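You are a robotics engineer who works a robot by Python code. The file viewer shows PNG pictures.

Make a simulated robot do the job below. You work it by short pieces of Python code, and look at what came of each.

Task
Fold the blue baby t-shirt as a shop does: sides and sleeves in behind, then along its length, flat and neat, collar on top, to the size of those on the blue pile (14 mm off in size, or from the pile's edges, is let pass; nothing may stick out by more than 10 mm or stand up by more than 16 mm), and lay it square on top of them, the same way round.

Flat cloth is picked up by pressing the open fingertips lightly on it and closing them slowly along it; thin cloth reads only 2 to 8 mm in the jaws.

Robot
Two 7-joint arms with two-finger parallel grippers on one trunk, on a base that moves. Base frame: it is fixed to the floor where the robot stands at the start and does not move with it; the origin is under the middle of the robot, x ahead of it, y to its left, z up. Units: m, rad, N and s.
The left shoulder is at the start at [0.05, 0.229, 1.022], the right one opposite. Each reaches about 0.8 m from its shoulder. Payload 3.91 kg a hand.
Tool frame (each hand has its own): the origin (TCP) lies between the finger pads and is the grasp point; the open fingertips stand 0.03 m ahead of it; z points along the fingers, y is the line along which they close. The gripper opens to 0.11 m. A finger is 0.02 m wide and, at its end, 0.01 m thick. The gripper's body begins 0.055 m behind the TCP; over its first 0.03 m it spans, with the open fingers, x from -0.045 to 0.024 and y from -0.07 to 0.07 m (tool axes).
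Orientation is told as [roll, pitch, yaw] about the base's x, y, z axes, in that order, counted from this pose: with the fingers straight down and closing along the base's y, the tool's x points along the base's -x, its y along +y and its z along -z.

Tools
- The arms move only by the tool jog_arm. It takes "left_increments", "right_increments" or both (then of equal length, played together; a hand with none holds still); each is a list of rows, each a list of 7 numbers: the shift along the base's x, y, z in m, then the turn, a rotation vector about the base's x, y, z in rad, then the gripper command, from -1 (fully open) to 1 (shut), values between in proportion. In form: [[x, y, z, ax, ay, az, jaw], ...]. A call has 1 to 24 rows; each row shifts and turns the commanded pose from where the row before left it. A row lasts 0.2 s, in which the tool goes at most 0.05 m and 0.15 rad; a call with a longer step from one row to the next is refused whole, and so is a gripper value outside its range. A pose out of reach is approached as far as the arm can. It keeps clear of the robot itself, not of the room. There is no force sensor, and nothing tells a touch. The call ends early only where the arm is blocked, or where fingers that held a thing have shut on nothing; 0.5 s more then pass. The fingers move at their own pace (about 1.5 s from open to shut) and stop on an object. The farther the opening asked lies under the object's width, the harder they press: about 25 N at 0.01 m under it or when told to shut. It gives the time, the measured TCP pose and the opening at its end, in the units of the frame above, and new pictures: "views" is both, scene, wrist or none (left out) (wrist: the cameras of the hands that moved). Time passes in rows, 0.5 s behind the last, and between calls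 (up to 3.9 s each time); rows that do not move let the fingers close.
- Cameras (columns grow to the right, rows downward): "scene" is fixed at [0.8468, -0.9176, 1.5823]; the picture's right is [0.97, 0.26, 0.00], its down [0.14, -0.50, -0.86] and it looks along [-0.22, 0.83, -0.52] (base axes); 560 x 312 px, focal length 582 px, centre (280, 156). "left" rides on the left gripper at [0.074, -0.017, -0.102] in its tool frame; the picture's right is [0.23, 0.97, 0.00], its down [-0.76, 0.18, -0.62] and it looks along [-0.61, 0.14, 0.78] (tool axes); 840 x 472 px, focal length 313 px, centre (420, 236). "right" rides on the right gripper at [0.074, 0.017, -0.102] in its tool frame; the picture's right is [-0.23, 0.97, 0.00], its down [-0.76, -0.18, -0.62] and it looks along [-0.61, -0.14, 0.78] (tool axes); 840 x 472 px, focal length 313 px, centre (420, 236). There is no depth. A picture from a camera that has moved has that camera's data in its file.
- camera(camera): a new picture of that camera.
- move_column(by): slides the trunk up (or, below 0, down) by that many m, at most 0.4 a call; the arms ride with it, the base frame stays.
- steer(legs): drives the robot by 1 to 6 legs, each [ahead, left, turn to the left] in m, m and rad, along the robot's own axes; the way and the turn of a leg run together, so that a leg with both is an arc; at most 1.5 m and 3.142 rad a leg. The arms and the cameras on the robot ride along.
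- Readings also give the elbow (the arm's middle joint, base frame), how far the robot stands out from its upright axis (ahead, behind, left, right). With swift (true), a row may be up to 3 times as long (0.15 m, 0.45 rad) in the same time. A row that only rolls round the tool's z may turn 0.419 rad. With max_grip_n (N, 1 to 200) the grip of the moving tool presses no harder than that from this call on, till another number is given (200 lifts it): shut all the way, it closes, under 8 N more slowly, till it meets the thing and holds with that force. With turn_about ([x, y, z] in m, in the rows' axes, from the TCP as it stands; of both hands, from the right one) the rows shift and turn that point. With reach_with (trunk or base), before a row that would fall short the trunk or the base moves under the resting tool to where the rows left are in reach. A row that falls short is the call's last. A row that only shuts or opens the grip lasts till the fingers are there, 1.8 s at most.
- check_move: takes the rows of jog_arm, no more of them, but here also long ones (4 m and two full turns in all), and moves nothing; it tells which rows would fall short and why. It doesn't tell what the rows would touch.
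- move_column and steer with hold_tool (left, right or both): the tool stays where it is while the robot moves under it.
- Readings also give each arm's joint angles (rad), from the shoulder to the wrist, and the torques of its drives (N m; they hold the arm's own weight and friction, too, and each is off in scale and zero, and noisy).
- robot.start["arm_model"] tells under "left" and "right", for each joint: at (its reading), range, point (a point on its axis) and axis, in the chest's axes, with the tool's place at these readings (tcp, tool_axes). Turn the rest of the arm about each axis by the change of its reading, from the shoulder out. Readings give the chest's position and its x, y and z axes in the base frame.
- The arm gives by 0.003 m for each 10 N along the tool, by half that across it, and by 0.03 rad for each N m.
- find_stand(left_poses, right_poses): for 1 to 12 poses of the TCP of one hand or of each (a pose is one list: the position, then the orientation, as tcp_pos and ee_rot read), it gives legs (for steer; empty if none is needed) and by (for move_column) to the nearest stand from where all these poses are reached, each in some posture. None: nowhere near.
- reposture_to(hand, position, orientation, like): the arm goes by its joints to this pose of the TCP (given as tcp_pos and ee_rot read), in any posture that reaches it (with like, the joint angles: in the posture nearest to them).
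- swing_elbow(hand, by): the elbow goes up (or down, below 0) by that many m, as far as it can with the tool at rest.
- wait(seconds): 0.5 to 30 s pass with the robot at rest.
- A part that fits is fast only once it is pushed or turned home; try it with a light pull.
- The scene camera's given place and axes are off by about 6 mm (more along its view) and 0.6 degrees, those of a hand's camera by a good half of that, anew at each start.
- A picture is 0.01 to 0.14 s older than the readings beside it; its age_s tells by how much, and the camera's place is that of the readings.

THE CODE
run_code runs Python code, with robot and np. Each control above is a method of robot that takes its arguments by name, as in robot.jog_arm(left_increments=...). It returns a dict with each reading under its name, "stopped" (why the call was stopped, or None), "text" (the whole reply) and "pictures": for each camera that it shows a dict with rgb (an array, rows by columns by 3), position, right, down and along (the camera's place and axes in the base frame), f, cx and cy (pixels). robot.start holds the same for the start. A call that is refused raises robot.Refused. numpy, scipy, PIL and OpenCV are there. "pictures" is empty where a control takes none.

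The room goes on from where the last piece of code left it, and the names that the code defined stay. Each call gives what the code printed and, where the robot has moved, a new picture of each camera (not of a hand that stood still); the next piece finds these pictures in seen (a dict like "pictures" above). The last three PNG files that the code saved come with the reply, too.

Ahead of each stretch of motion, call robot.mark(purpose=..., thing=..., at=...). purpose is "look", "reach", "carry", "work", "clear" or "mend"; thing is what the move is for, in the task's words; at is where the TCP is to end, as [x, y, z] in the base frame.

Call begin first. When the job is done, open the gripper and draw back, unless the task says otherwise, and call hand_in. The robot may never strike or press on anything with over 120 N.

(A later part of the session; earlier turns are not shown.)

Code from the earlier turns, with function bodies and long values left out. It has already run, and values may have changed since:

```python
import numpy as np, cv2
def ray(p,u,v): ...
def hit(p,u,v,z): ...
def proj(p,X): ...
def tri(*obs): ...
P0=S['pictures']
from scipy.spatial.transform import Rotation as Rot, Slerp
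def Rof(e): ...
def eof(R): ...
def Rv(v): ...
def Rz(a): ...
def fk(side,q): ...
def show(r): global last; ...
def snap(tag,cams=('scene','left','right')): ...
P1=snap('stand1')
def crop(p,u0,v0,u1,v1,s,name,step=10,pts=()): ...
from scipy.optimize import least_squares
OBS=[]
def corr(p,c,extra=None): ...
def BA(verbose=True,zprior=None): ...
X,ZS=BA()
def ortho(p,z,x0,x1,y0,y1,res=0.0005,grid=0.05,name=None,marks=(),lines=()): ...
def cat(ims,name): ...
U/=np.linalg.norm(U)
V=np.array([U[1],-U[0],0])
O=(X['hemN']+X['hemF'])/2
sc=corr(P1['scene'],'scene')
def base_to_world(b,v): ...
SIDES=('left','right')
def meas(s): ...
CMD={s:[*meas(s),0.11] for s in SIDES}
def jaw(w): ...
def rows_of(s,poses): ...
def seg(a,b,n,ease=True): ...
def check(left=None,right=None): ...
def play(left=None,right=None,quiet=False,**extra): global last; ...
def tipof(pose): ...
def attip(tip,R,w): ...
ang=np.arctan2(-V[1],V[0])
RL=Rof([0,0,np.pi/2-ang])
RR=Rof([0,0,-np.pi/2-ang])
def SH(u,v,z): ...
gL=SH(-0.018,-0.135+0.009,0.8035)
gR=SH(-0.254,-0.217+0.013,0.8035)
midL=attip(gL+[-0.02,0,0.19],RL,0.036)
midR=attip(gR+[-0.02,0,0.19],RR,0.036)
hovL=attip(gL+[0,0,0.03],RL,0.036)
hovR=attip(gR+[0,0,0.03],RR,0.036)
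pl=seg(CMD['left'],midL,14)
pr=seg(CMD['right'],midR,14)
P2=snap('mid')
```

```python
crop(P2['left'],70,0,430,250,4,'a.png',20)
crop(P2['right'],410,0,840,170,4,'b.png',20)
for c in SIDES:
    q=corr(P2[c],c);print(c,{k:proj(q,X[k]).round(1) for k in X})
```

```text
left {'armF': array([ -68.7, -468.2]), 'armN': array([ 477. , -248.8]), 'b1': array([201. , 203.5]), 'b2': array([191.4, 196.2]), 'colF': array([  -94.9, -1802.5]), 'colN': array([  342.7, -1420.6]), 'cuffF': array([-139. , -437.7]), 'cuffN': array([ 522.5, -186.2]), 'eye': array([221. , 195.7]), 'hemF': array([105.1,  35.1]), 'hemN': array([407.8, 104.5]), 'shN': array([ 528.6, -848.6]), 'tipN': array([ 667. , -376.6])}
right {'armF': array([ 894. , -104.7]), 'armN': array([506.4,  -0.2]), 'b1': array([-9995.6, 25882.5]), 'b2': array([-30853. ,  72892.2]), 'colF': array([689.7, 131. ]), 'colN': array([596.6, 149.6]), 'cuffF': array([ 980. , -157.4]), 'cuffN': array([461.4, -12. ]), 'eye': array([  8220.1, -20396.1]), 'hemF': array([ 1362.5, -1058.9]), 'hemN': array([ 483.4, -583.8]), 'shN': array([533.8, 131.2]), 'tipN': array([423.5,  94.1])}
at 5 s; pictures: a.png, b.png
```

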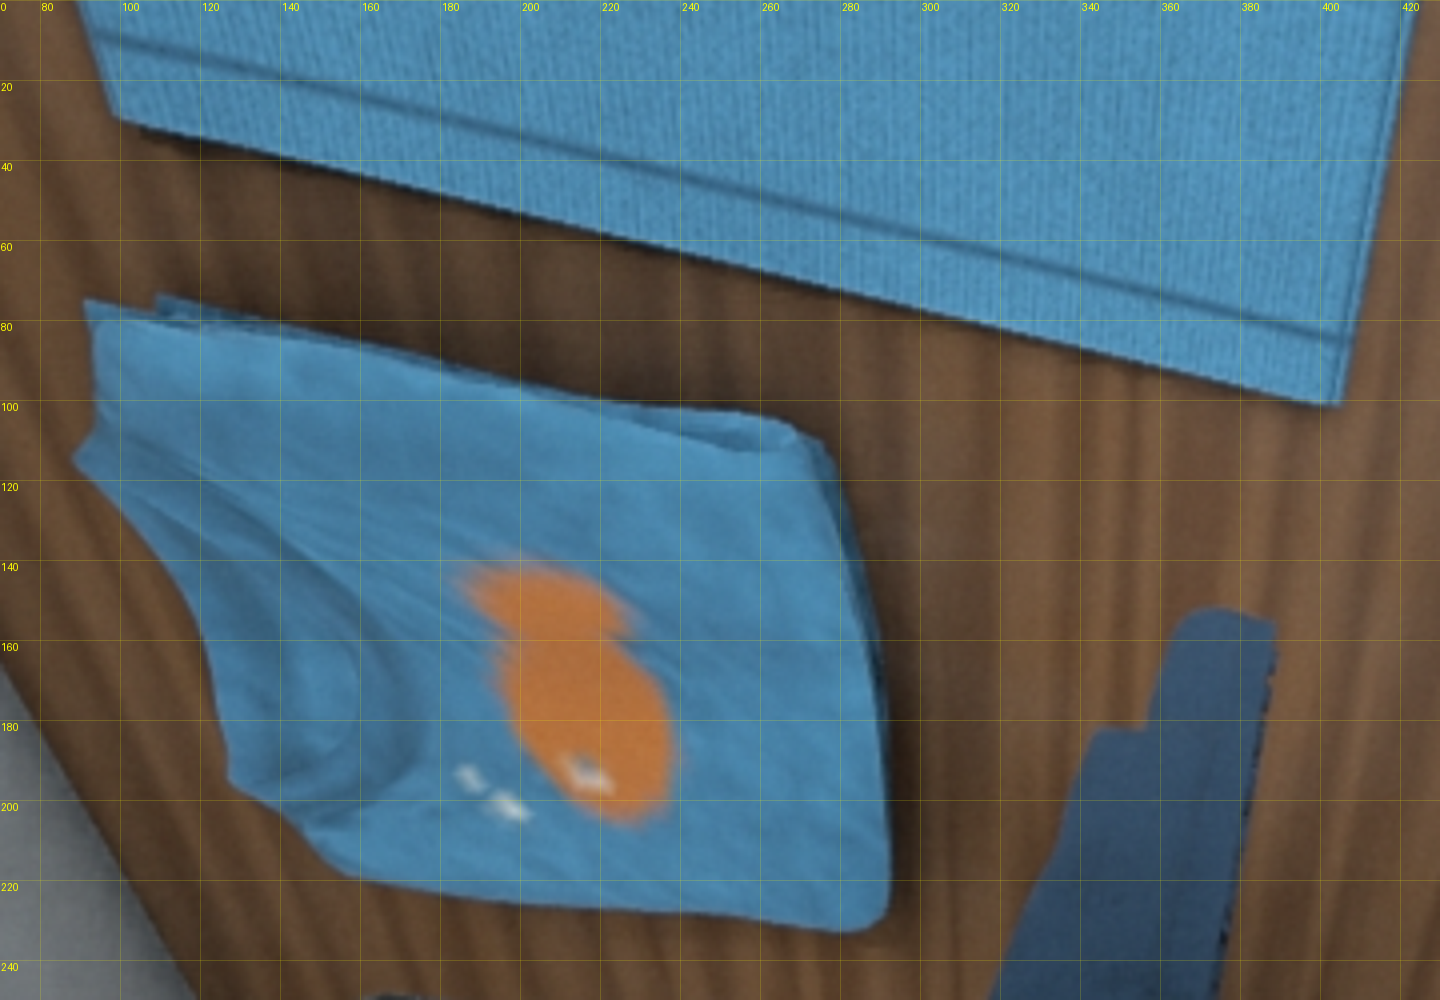

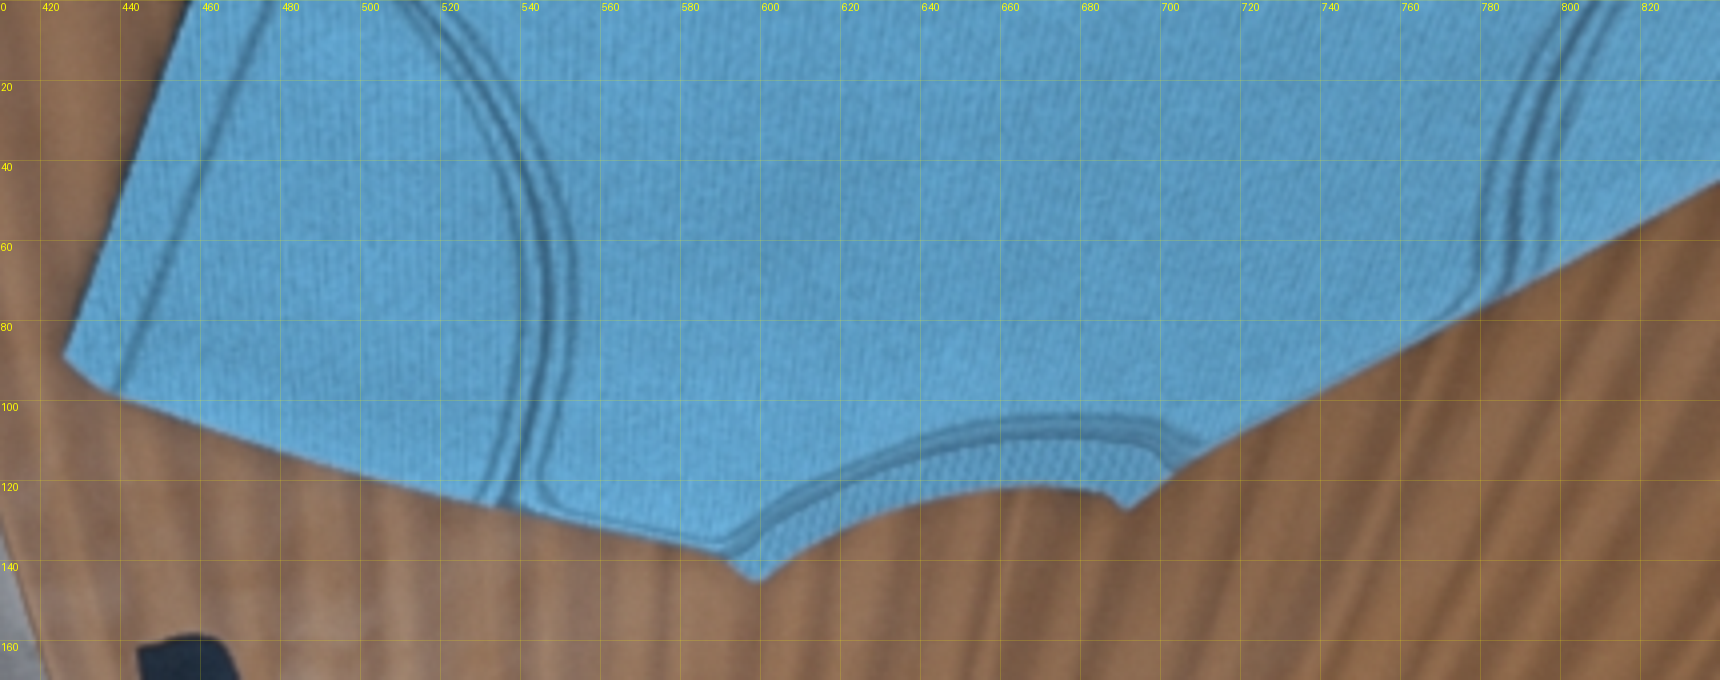

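```python
OBS.append(('left',P2['left'],dict(hemF=(98,29.5),hemN=(405.5,102),eye=(217,194),b1=(197.3,201.7),b2=(187.3,194.5),pcR=(87.8,115),pcL=(126.7,195.5))))
OBS.append(('right',P2['right'],dict(tipN=(425.5,89),shN=(536,127),colN=(599,146),colF=(692,128),shF=(784,74.5))))
OBS[2][2].update(pcR=(512,189.5),pcL=(511,168.5))
X,ZS=BA()
def frame():
    global U,V,O,ang
    U=(X['hemN']+X['hemF'])/2-(X['colN']+X['colF'])/2;print('len',np.linalg.norm(U));U[2]=0;U/=np.linalg.norm(U);V=np.array([U[1],-U[0],0]);O=(X['hemN']+X['hemF'])/2
    ang=np.arctan2(-V[1],V[0]);print(np.degrees(ang))
    for k in X: print(k,((X[k]-O)@U).round(4),((X[k]-O)@V).round(4))
frame()
```

```text
cost 17.93446643303031 n 173 z 0.8039950359849151 +- 0.0031729355221996026
{'scene': array([-0.0008,  0.005 , -0.0016, -0.0143,  0.0007,  0.0013]), 'left': array([-0.0022,  0.0013,  0.0022, -0.0041, -0.0069,  0.0048]), 'right': array([ 0.0028,  0.0017, -0.0017, -0.0019,  0.0081, -0.0089])}
left [ 0.0005 -0.0001 -0.0002 -0.0004 -0.0008 -0.0026]
right [-0.0003  0.0006  0.0003 -0.0005  0.0002  0.0026]
scene [ 0. -0. -0. -0. -0. -0.]
left [ 0.0003 -0.0006  0.0004 -0.0004 -0.0007 -0.001 ]
right [ 0.      0.001   0.0002  0.0009 -0.0002  0.0009]
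left [ 0.      0.0005 -0.0006  0.0001  0.0003  0.0007]
right [-0.0005 -0.0007  0.0006 -0.0007  0.0003  0.0009]
armF [ 1.017  -0.0364  0.8035]
armN [0.7483 0.0007 0.8033]
b1 [0.9969 0.3187 0.8355]
b2 [1.0051 0.3108 0.8345]
colF [ 0.9062 -0.1752  0.8039]
colN [ 0.8156 -0.1629  0.8032]
cuffF [ 1.0566 -0.0259  0.8043]
cuffN [0.7154 0.0212 0.8051]
eye [0.9723 0.3068 0.835 ]
hemF [1.0439 0.1672 0.8044]
hemN [0.7766 0.2033 0.8038]
pcL [1.0732 0.3193 0.8325]
pcR [1.0699 0.2341 0.8287]
shF [ 0.979  -0.1486  0.804 ]
shN [ 0.7542 -0.118   0.8043]
tipN [ 0.6593 -0.0438  0.8042]
len 0.35769409595820223
7.9317637683922255
armF -0.2048 0.1362
armN -0.2051 -0.135
b1 0.1441 0.0674
b2 0.1374 0.0766
colF -0.3575 0.0457
colN -0.3579 -0.0457
cuffF -0.1889 0.1741
cuffN -0.1894 -0.1704
eye 0.1289 0.0447
hemF 0.0006 0.1349
hemN -0.0006 -0.1349
pcL 0.1553 0.1428
pcR 0.0704 0.1514
shF -0.3212 0.1141
shN -0.3218 -0.1127
tipN -0.2615 -0.217
at 5 s; pictures: none, as the robot has not moved
```

```python
def tiltV(a): return Rv(-U*a)   # fingers lean toward +V (away from the robot) for a>0
RL=Rof([0,0,np.pi/2-ang]);RR=Rof([0,0,-np.pi/2-ang])
print((tiltV(0.07)@RL)[:,2])
gL=SH(-0.018,-0.135+0.009,0.804);gR=SH(-0.255,-0.217+0.013,0.804)
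hovL=attip(gL+[0,0,0.014],tiltV(0.06)@RL,0.036);hovR=attip(gR+[0,0,0.014],tiltV(0.06)@RR,0.036)
play(seg(CMD['left'],hovL,7),seg(CMD['right'],hovR,7))
P3=snap('hover')
```

```text
[ 0.0693 -0.0097 -0.9976]
t 7.2 stopped None base [0.1826, 0.0432, -0.065] chest [0.1816, 0.0403, 1.0217] out [0.65, 0.3, 0.41, 0.34]
left [0.7822, 0.1857, 0.8481] [-0.057, 0.0, 1.431] w 0.036 elb [0.53, 0.3499, 1.114]
   q [1.93, 0.382, -2.21, 1.161, -1.077, 1.232, -1.049] tau [15.45, -0.11, 4.03, -4.06, -0.08, 0.09, 0.07]
right [0.6712, -0.0387, 0.8485] [0.059, -0.004, -1.709] w 0.036 elb [0.489, -0.2522, 1.1599]
   q [2.077, 0.194, -2.229, 1.524, -1.047, 1.093, -0.445] tau [10.57, 1.21, 6.34, -4.53, -0.08, 0.09, 0.08]
left meas-cmd [0.001  0.0007 0.0002] [ 0.     0.003 -0.001]
right meas-cmd [-0.      0.0002  0.0006] [-0.004  0.002  0.   ]
at 7 s; pictures: scene, right, left
```

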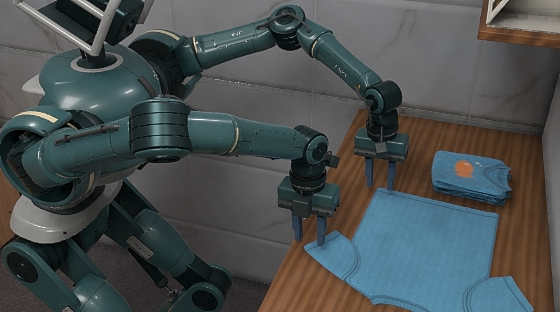

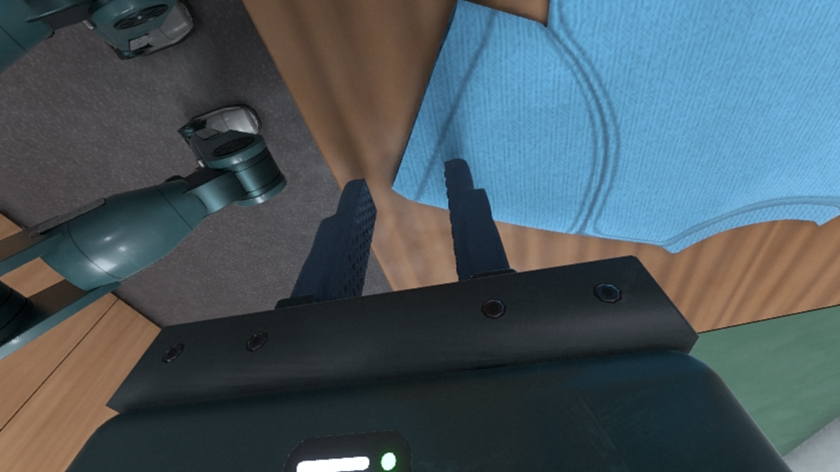

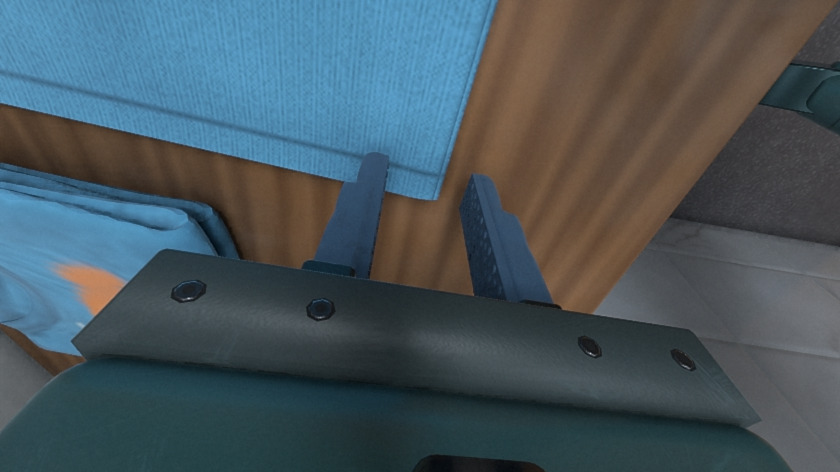

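```python
def tippts(s,w=None):
    p,R=meas(s);w=last[s+'_width'] if w is None else w
    return [p+R@np.array([x,y*w/2,0.03]) for x in(0.01,-0.01) for y in(-1,1)]
a=crop(P3['left'],340,130,520,250,6,None,10,pts=[proj(corr(P3['left'],'left'),t) for t in tippts('left')])
b=crop(P3['right'],320,130,500,250,6,None,10,pts=[proj(corr(P3['right'],'right'),t) for t in tippts('right')])
a.save('a.png');b.save('b.png')
for c in SIDES:
    q=corr(P3[c],c);print(c,{k:proj(q,X[k]).round(1) for k in ['hemN','tipN','cuffN','armN','shN','colN','colF','eye']})
crop(P3['right'],430,0,840,270,4,'c.png',20)
```

```text
left {'hemN': array([436.3, 202.3]), 'tipN': array([ 2815.2, -3032. ]), 'cuffN': array([ 876.4, -590.9]), 'armN': array([ 780.5, -929. ]), 'shN': array([-241.7, 3293.1]), 'colN': array([ 416.8, 2010.7]), 'colF': array([ 859.4, 1858.5]), 'eye': array([127. , 328.3])}
right {'hemN': array([  2486.9, -58955.9]), 'tipN': array([390.2, 189.3]), 'cuffN': array([457.3,   2.1]), 'armN': array([548.2,  25.8]), 'shN': array([578. , 235.5]), 'colN': array([672.5, 254.8]), 'colF': array([820.1, 227.2]), 'eye': array([   1.7, 1181.8])}
at 7 s; pictures: a.png, b.png, c.png
```

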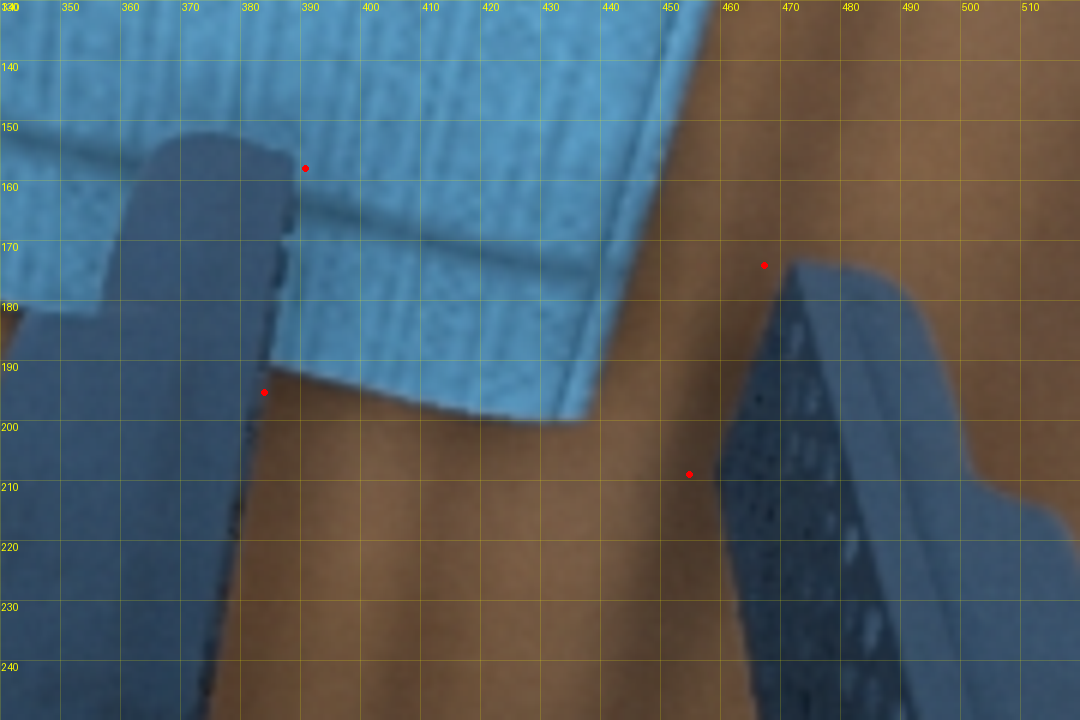

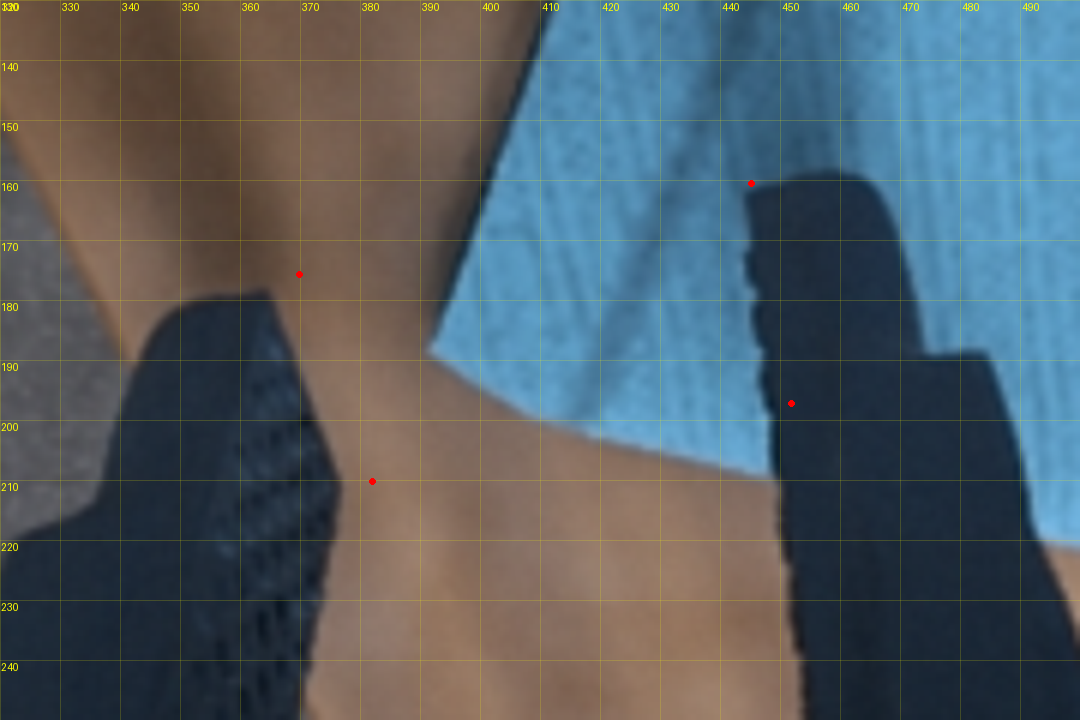

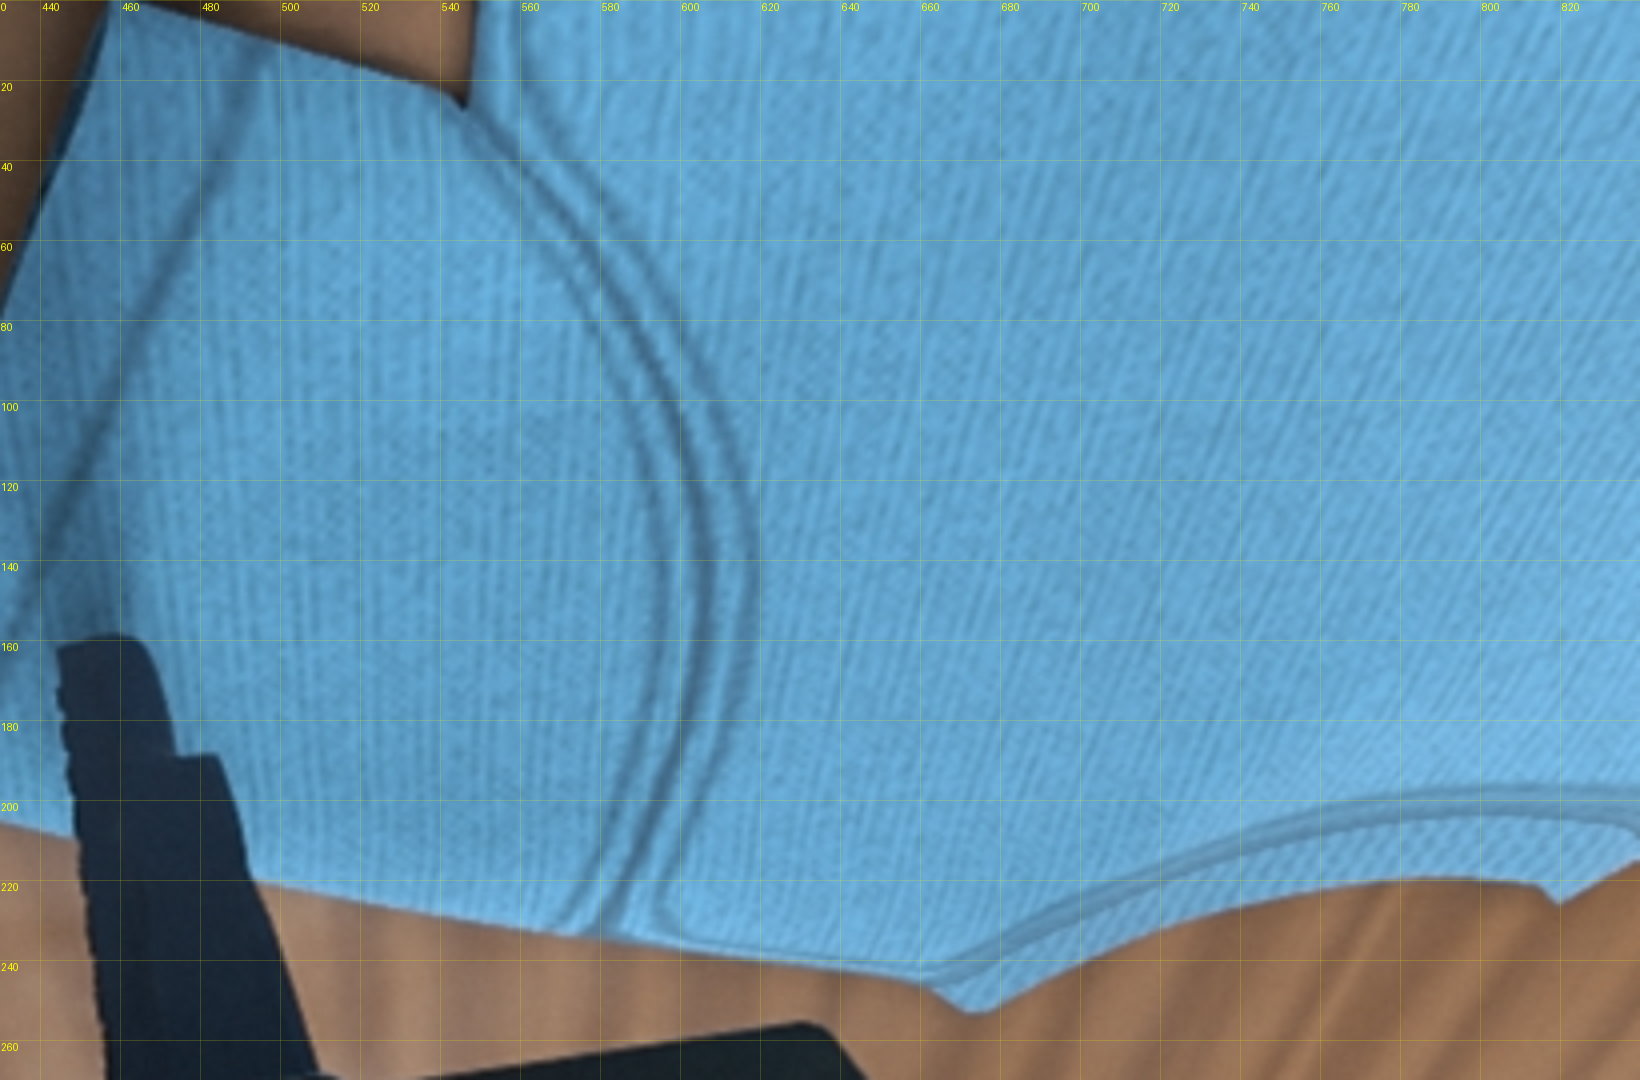

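```python
def jac(side,q):
    p0,_,_=fk(side,q);J=[]
    for i in range(7):
        d=np.array(q,float);d[i]+=1e-4;J.append((fk(side,d)[0]-p0)/1e-4)
    return np.array(J).T
def Fz(side,r,ref):
    J=jac(side,r[side+'_joint angles'])[2];dt=np.array(r[side+'_joint torques'])-np.array(ref[side+'_joint torques'])
    w=1/np.array([.15,.3,.1,.1,.03,.06,.05])**2
    return -float((w*J)@dt/((w*J)@J))
def rep(ref,sides=SIDES):
    for s in sides: print(s,'tip z cmd %.4f meas %.4f'%(tipof(CMD[s])[2],tipof(meas(s))[2]),'d',(meas(s)[0]-CMD[s][0]).round(4),'Fz %.1f'%Fz(s,last,ref),last[s+'_joint torques'],'w',last[s+'_width'])
def shifted(s,d,w=None): return [CMD[s][0]+np.asarray(d,float),CMD[s][1],CMD[s][2] if w is None else w]
ref=last
play(seg(CMD['left'],shifted('left',[-0.001,-0.001,-0.012]),2),seg(CMD['right'],shifted('right',[0,0,-0.012]),2),quiet=True);rep(ref)
ref=last
for i in range(2):
    play([shifted('left',[0,0,-0.0025])],[shifted('right',[0,0,-0.0025])],quiet=True);rep(ref)
```

```text
left tip z cmd 0.8060 meas 0.8060 d [0.0004 0.0004 0.0001] Fz -0.2 [15.93, 0.12, 4.03, -3.55, -0.08, 0.1, 0.13] w 0.036
right tip z cmd 0.8060 meas 0.8064 d [-0.      0.0001  0.0004] Fz -1.1 [10.76, 1.38, 7.07, -4.43, 0.04, 0.06, 0.03] w 0.036
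left tip z cmd 0.8035 meas 0.8037 d [0.0004 0.0005 0.0003] Fz 0.0 [15.74, -0.66, 4.13, -3.64, -0.07, 0.14, 0.15] w 0.036
right tip z cmd 0.8035 meas 0.8044 d [-0.0001  0.0003  0.0009] Fz 1.2 [9.95, 0.8, 6.68, -4.75, -0.04, -0.02, -0.01] w 0.036
left tip z cmd 0.8010 meas 0.8014 d [0.0012 0.001  0.0005] Fz 0.0 [15.54, -0.98, 4.18, -3.92, -0.01, 0.22, 0.09] w 0.036
right tip z cmd 0.8010 meas 0.8022 d [0.0003 0.0001 0.0012] Fz 2.1 [9.42, 0.64, 6.51, -4.65, 0.0, 0.06, 0.03] w 0.036
at 9 s; pictures: scene, right, left
```

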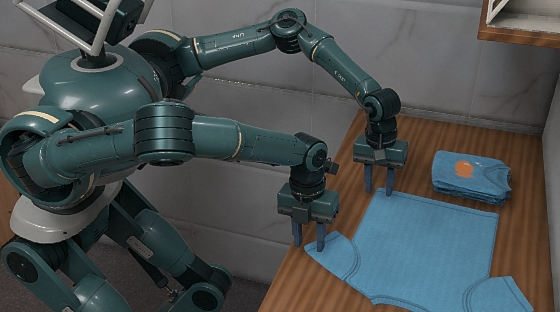

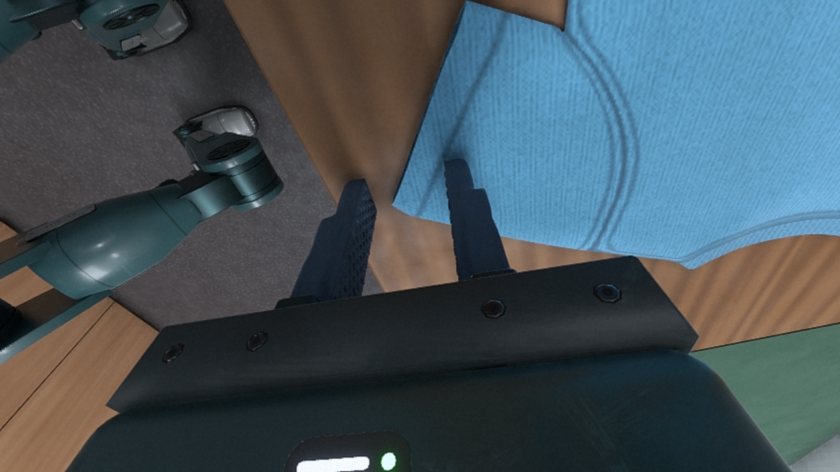

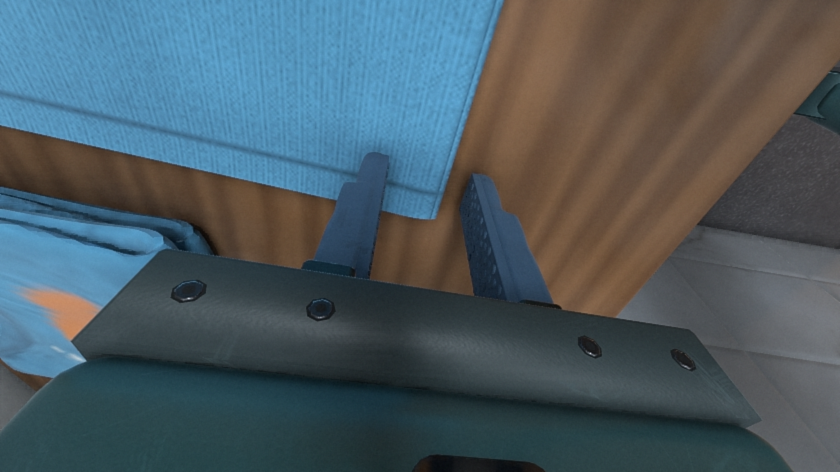

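```python
play([shifted('left',[0,0,-0.003])],[shifted('right',[0,0,-0.002])],quiet=True);rep(ref)
```

```text
left tip z cmd 0.7980 meas 0.7989 d [0.001  0.0004 0.0009] Fz 1.7 [15.16, -0.67, 3.72, -2.9, -0.01, 0.17, 0.19] w 0.036
right tip z cmd 0.7990 meas 0.8021 d [0.0003 0.     0.0031] Fz 5.8 [8.04, 0.71, 5.79, -3.5, 0.05, -0.09, -0.02] w 0.036
at 10 s; pictures: scene
```

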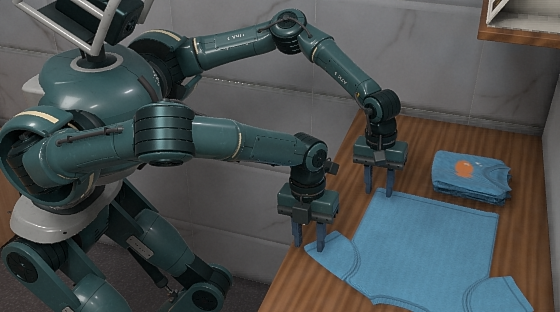

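```python
play([shifted('left',[0,0,-0.002])],[shifted('right',[0,0,0])],quiet=True);rep(ref)
def closing(s,inward,step=0.0045,follow=1.0):
    p,R,w0=CMD[s];out=[]
    ws=list(np.arange(w0-step,0.0035,-step))+[0.0,0.0,0.0]
    for w in ws: out.append([p+np.asarray(inward)*follow*(w0-max(w,0.005))/2,R,w])
    return out
play(closing('left',V),closing('right',V));rep(ref)
P4=snap('pinch1')
cat([crop(P4['left'],320,90,540,290,4,None,0),crop(P4['right'],300,90,520,290,4,None,0)],'a.png')
```

```text
left tip z cmd 0.7960 meas 0.7989 d [0.001  0.0004 0.0029] Fz 4.7 [12.81, -0.88, 3.31, -3.12, 0.05, 0.11, 0.13] w 0.0357
right tip z cmd 0.7990 meas 0.8021 d [0.0003 0.     0.0031] Fz 5.7 [8.51, 0.14, 5.56, -3.39, 0.02, -0.18, 0.1] w 0.036
t 17.8 stopped None base [0.1757, 0.0412, -0.062] chest [0.1807, 0.0403, 1.0217] out [0.66, 0.3, 0.39, 0.34]
left [0.7956, 0.1823, 0.829] [-0.068, 0.0, 1.433] w 0.0059 elb [0.538, 0.3381, 1.0972]
   q [1.866, 0.344, -2.201, 1.072, -1.087, 1.213, -1.079] tau [13.83, -0.53, 2.85, -3.34, -0.1, -0.04, 0.12]
right [0.6862, -0.0405, 0.832] [0.063, 0.0, -1.707] w 0.0024 elb [0.4971, -0.2481, 1.1442]
   q [2.019, 0.178, -2.236, 1.456, -1.066, 1.084, -0.478] tau [8.68, 0.39, 5.27, -3.32, 0.07, 0.07, 0.02]
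left meas-cmd [0.     0.0004 0.0031] [-0.001 -0.008  0.001]
right meas-cmd [-0.0004  0.0006  0.0031] [-0.    -0.003  0.002]
left tip z cmd 0.7960 meas 0.7991 d [0.     0.0004 0.0031] Fz 3.8 [13.83, -0.53, 2.85, -3.34, -0.1, -0.04, 0.12] w 0.0059
right tip z cmd 0.7990 meas 0.8021 d [-0.0004  0.0006  0.0031] Fz 5.9 [8.68, 0.39, 5.27, -3.32, 0.07, 0.07, 0.02] w 0.0024
at 18 s; pictures: scene, right, left, a.png
```

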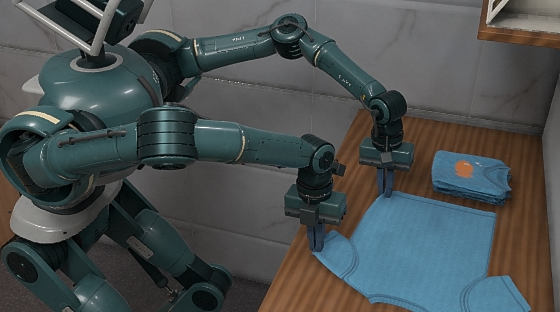

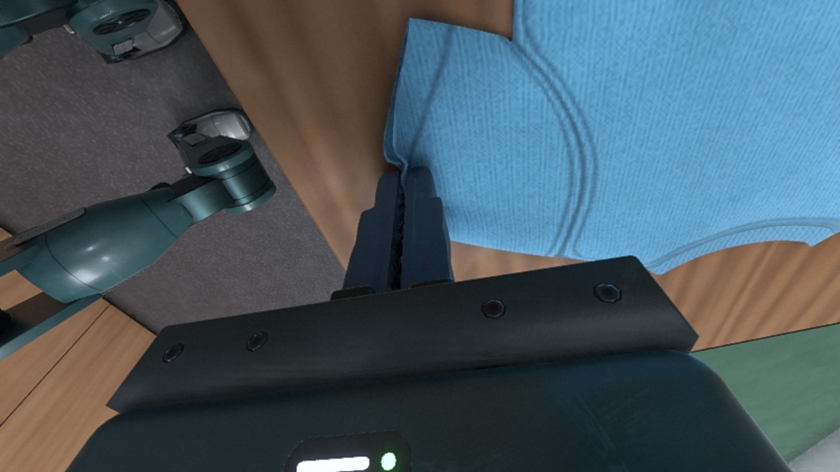

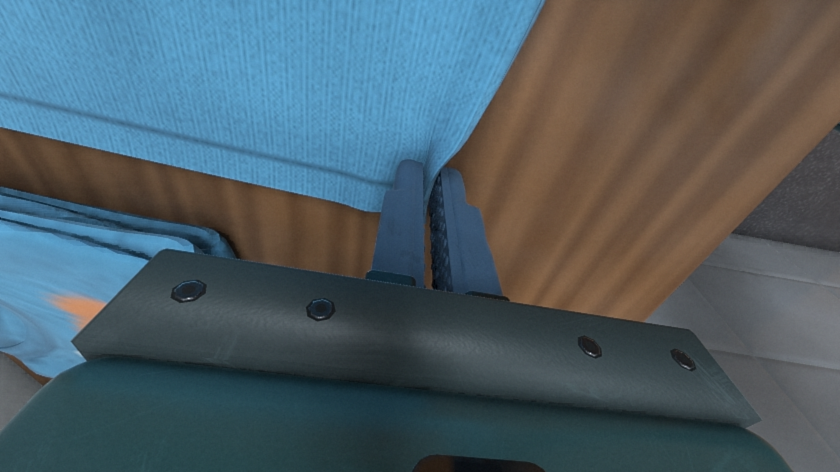

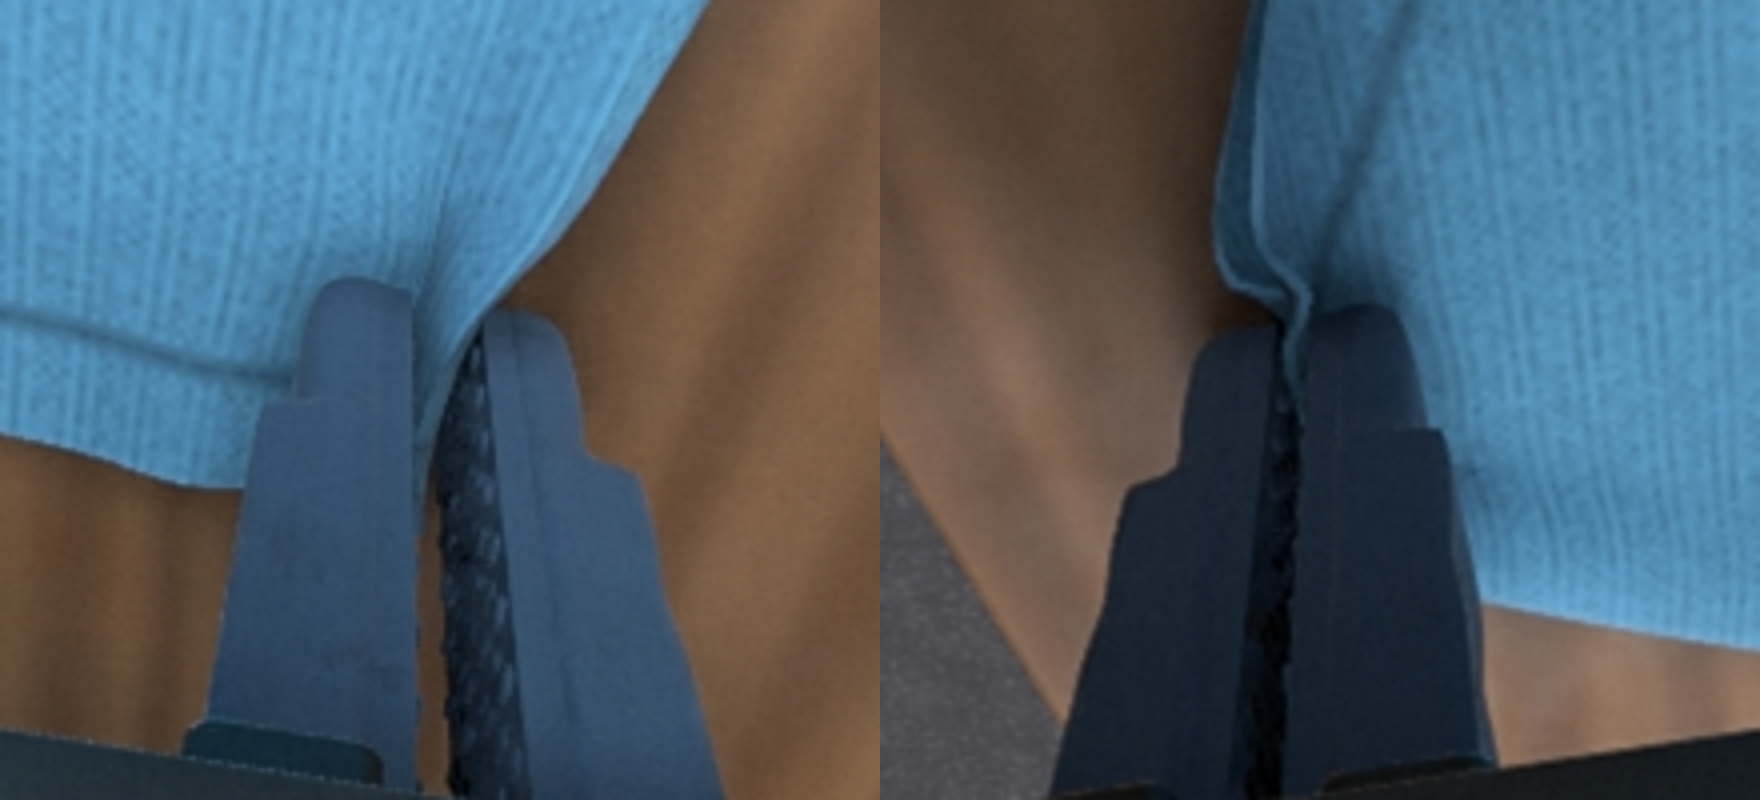

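```python
def path(s,keys,ns):
    out=[];a=CMD[s]
    for k,n in zip(keys,ns): out+=seg(a,k,n);a=k
    return out
Z=np.array([0,0,1.])
robot.mark(purpose='work',thing='blue baby t-shirt (draw it nearer to fold it)',at=[float(x) for x in CMD['right'][0]-V*0.115+Z*0.016])
pp={s:path(s,[shifted(s,-V*0.004+Z*0.013),shifted(s,-V*0.115+Z*0.016)],[2,10]) for s in SIDES}
check(pp['left'],pp['right'])
play(pp['left'],pp['right'])
P5=snap('dragged')
ortho(corr(P5['scene'],'scene'),ZS,0.52,1.12,-0.3,0.45,0.0006,name='a.png')
```

```text
every row is in reach
t 20.8 stopped None base [0.1757, 0.0412, -0.062] chest [0.1815, 0.0404, 1.0219] out [0.55, 0.3, 0.47, 0.34]
left [0.6825, 0.1983, 0.8423] [-0.059, 0.002, 1.434] w 0.0053 elb [0.492, 0.4199, 1.1311]
   q [2.046, 0.627, -2.197, 1.705, -1.262, 1.171, -0.737] tau [12.82, -1.35, 4.9, -3.2, 0.0, 0.28, 0.06]
right [0.5727, -0.0252, 0.8454] [0.061, 0.0, -1.707] w 0.0024 elb [0.465, -0.2591, 1.1972]
   q [2.22, 0.22, -2.238, 1.922, -1.11, 0.956, -0.141] tau [8.44, 2.34, 6.58, -4.21, 0.09, 0.14, -0.07]
left meas-cmd [0.0008 0.0005 0.0004] [-0.002  0.001  0.002]
right meas-cmd [ 0.     -0.      0.0005] [-0.    -0.001  0.002]
at 21 s; pictures: scene, right, left, a.png
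```

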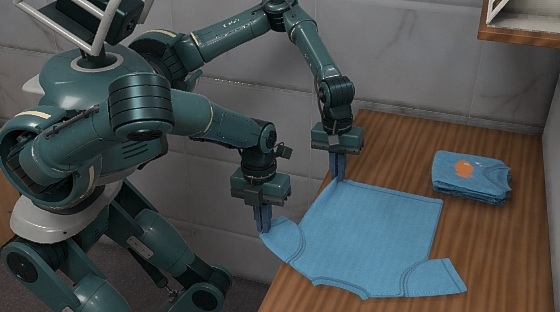

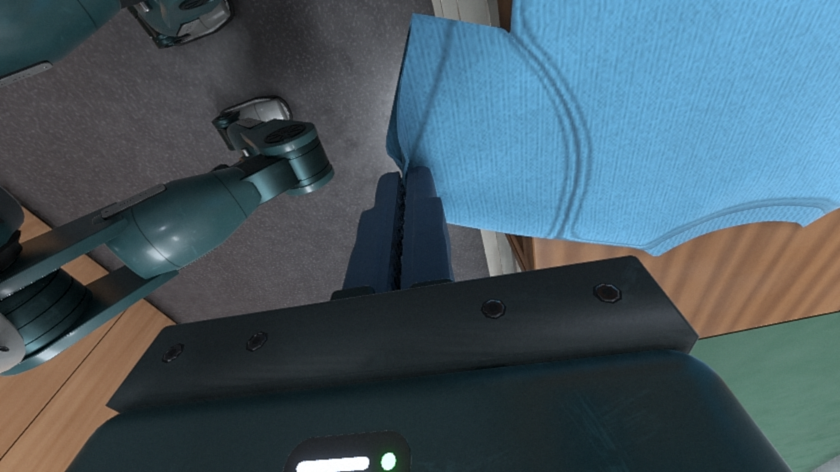

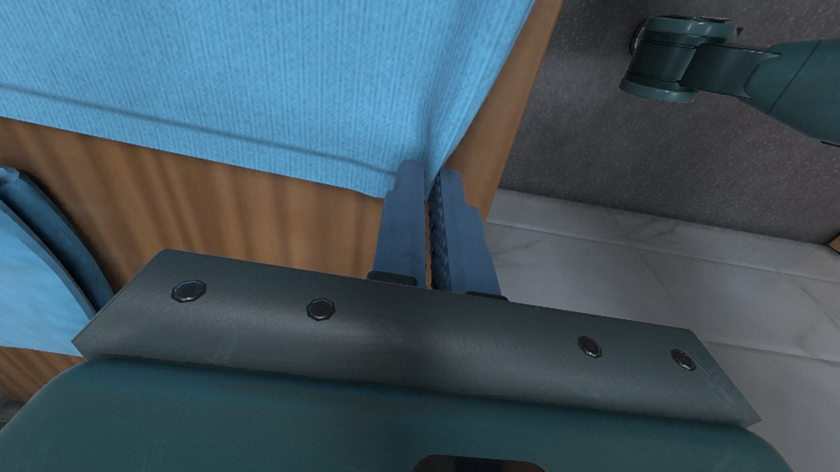

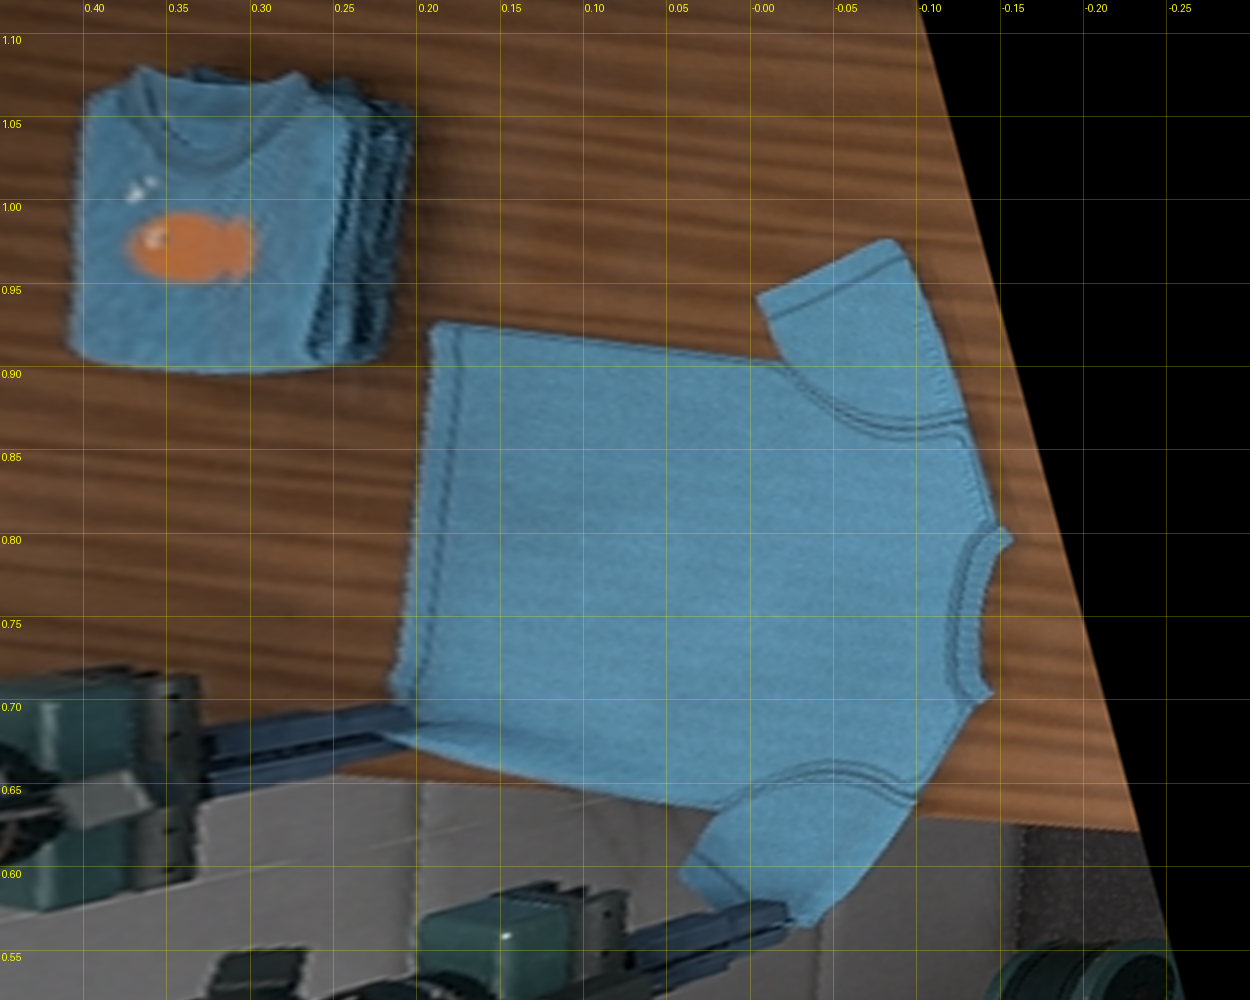

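```python
def setframe(o,a):
    global O,U,V,ang,RL,RR
    O=np.array([o[0],o[1],0.804]);ang=a;U=np.array([np.sin(a),np.cos(a),0]);V=np.array([np.cos(a),-np.sin(a),0])
    RL=Rof([0,0,np.pi/2-ang]);RR=Rof([0,0,-np.pi/2-ang])
def uv_(p): d=np.asarray(p)-O;return np.array([d@U,d@V,p[2]])
setframe((0.792,0.206),np.radians(6.8))
for s in SIDES: print(s,uv_(tipof(CMD[s])))
uL=uv_(tipof(CMD['left']))[0];uR=uv_(tipof(CMD['right']))[0]
ZOFF={'left':-0.003,'right':0.0}   # told z minus right-hand z at the same contact
RB={'left':RL,'right':RR}
def arcpose(s,u,vc,r,th,tilt,w=0.0,sgn=1,z0=0.806):
    return attip(SH(u,sgn*(vc-r*np.cos(th)),z0+r*np.sin(th)+ZOFF[s]),tiltV(tilt)@RB[s],w)
n=9;pl=[];pr=[]
for i in range(1,n+1):
    t=i/n;t=0.5*t+0.5*(3*t*t-2*t**3)
    tl=0.06+(-0.17-0.06)*t
    pl.append(arcpose('left',uL,-0.07,0.037+(0.029-0.037)*t,0.25+(1.65-0.25)*t,tl))
    pr.append(arcpose('right',uR,-0.07,0.119+(0.104-0.119)*t,0.08+(1.65-0.08)*t,tl))
print(np.round(rows_of('left',pl),3));print(np.round(rows_of('right',pr),3))
check(pl,pr)
robot.mark(purpose='work',thing='near side and sleeve of the blue baby t-shirt (fold in)',at=[float(x) for x in SH(uR,0.055,0.84)])
play(pl,pr)
P6=snap('near up')
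```

```text
left [-0.0213 -0.1068  0.812 ]
right [-0.2556 -0.1886  0.815 ]
[[ 0.003 -0.     0.004  0.002  0.017  0.02   1.   ]
 [ 0.004 -0.     0.004  0.003  0.023 -0.     1.   ]
 [ 0.005 -0.001  0.004  0.003  0.028  0.     1.   ]
 [ 0.006 -0.001  0.004  0.004  0.031 -0.     1.   ]
 [ 0.007 -0.001  0.003  0.004  0.032  0.     1.   ]
 [ 0.007 -0.001  0.001  0.004  0.031 -0.     1.   ]
 [ 0.006 -0.001  0.     0.003  0.028  0.     1.   ]
 [ 0.005 -0.001 -0.001  0.003  0.023 -0.     1.   ]
 [ 0.003 -0.    -0.001  0.002  0.017 -0.     1.   ]]
[[ 0.003 -0.     0.014  0.002  0.017  0.02   1.   ]
 [ 0.007 -0.001  0.018  0.003  0.023 -0.     1.   ]
 [ 0.012 -0.001  0.019  0.003  0.028  0.     1.   ]
 [ 0.017 -0.002  0.018  0.004  0.031 -0.     1.   ]
 [ 0.021 -0.002  0.014  0.004  0.032  0.     1.   ]
 [ 0.022 -0.003  0.009  0.004  0.031 -0.     1.   ]
 [ 0.021 -0.002  0.004  0.003  0.028  0.     1.   ]
 [ 0.017 -0.002  0.     0.003  0.023 -0.     1.   ]
 [ 0.012 -0.001 -0.001  0.002  0.017 -0.     1.   ]]
every row is in reach
t 23.2 stopped None base [0.1757, 0.0412, -0.062] chest [0.1815, 0.0403, 1.022] out [0.62, 0.3, 0.42, 0.32]
left [0.7281, 0.1925, 0.8621] [0.168, 0.0, 1.45] w 0.0038 elb [0.525, 0.366, 1.1131]
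   q [1.927, 0.442, -2.122, 1.234, -1.031, 1.47, -0.998] tau [15.61, -0.35, 4.5, -3.48, 0.08, 0.49, 0.08]
right [0.7053, -0.0404, 0.9399] [-0.173, 0.002, -1.686] w 0.0024 elb [0.4979, -0.2249, 1.1511]
   q [2.03, 0.11, -2.087, 1.031, -0.815, 1.571, -0.763] tau [11.63, 2.24, 5.78, -4.69, 0.06, 0.06, 0.11]
left meas-cmd [0.0008 0.0002 0.0006] [-0.    -0.002 -0.002]
right meas-cmd [-0.0001  0.0007  0.0007] [0.002 0.003 0.003]
at 23 s; pictures: scene, right, left
```

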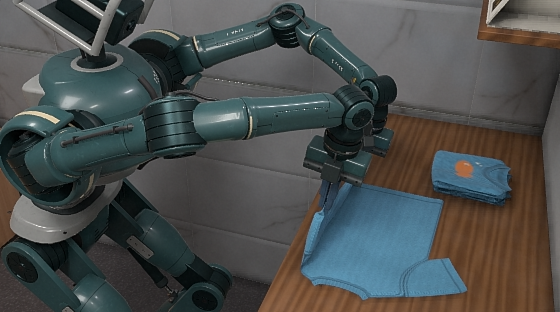

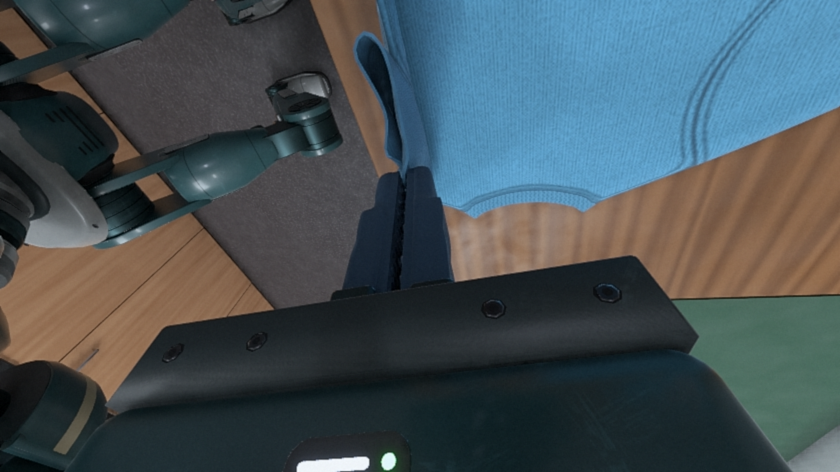

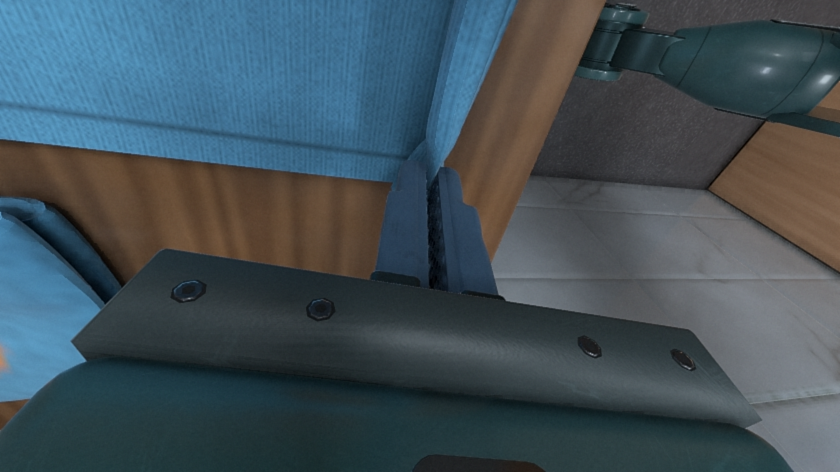

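```python
cat([crop(P5['left'],340,70,520,270,4,None,0),crop(P6['left'],340,70,520,270,4,None,0)],'a.png')
crop(P6['scene'],280,160,480,312,7,'b.png',0)
```

```text
at 23 s; pictures: a.png, b.png
```

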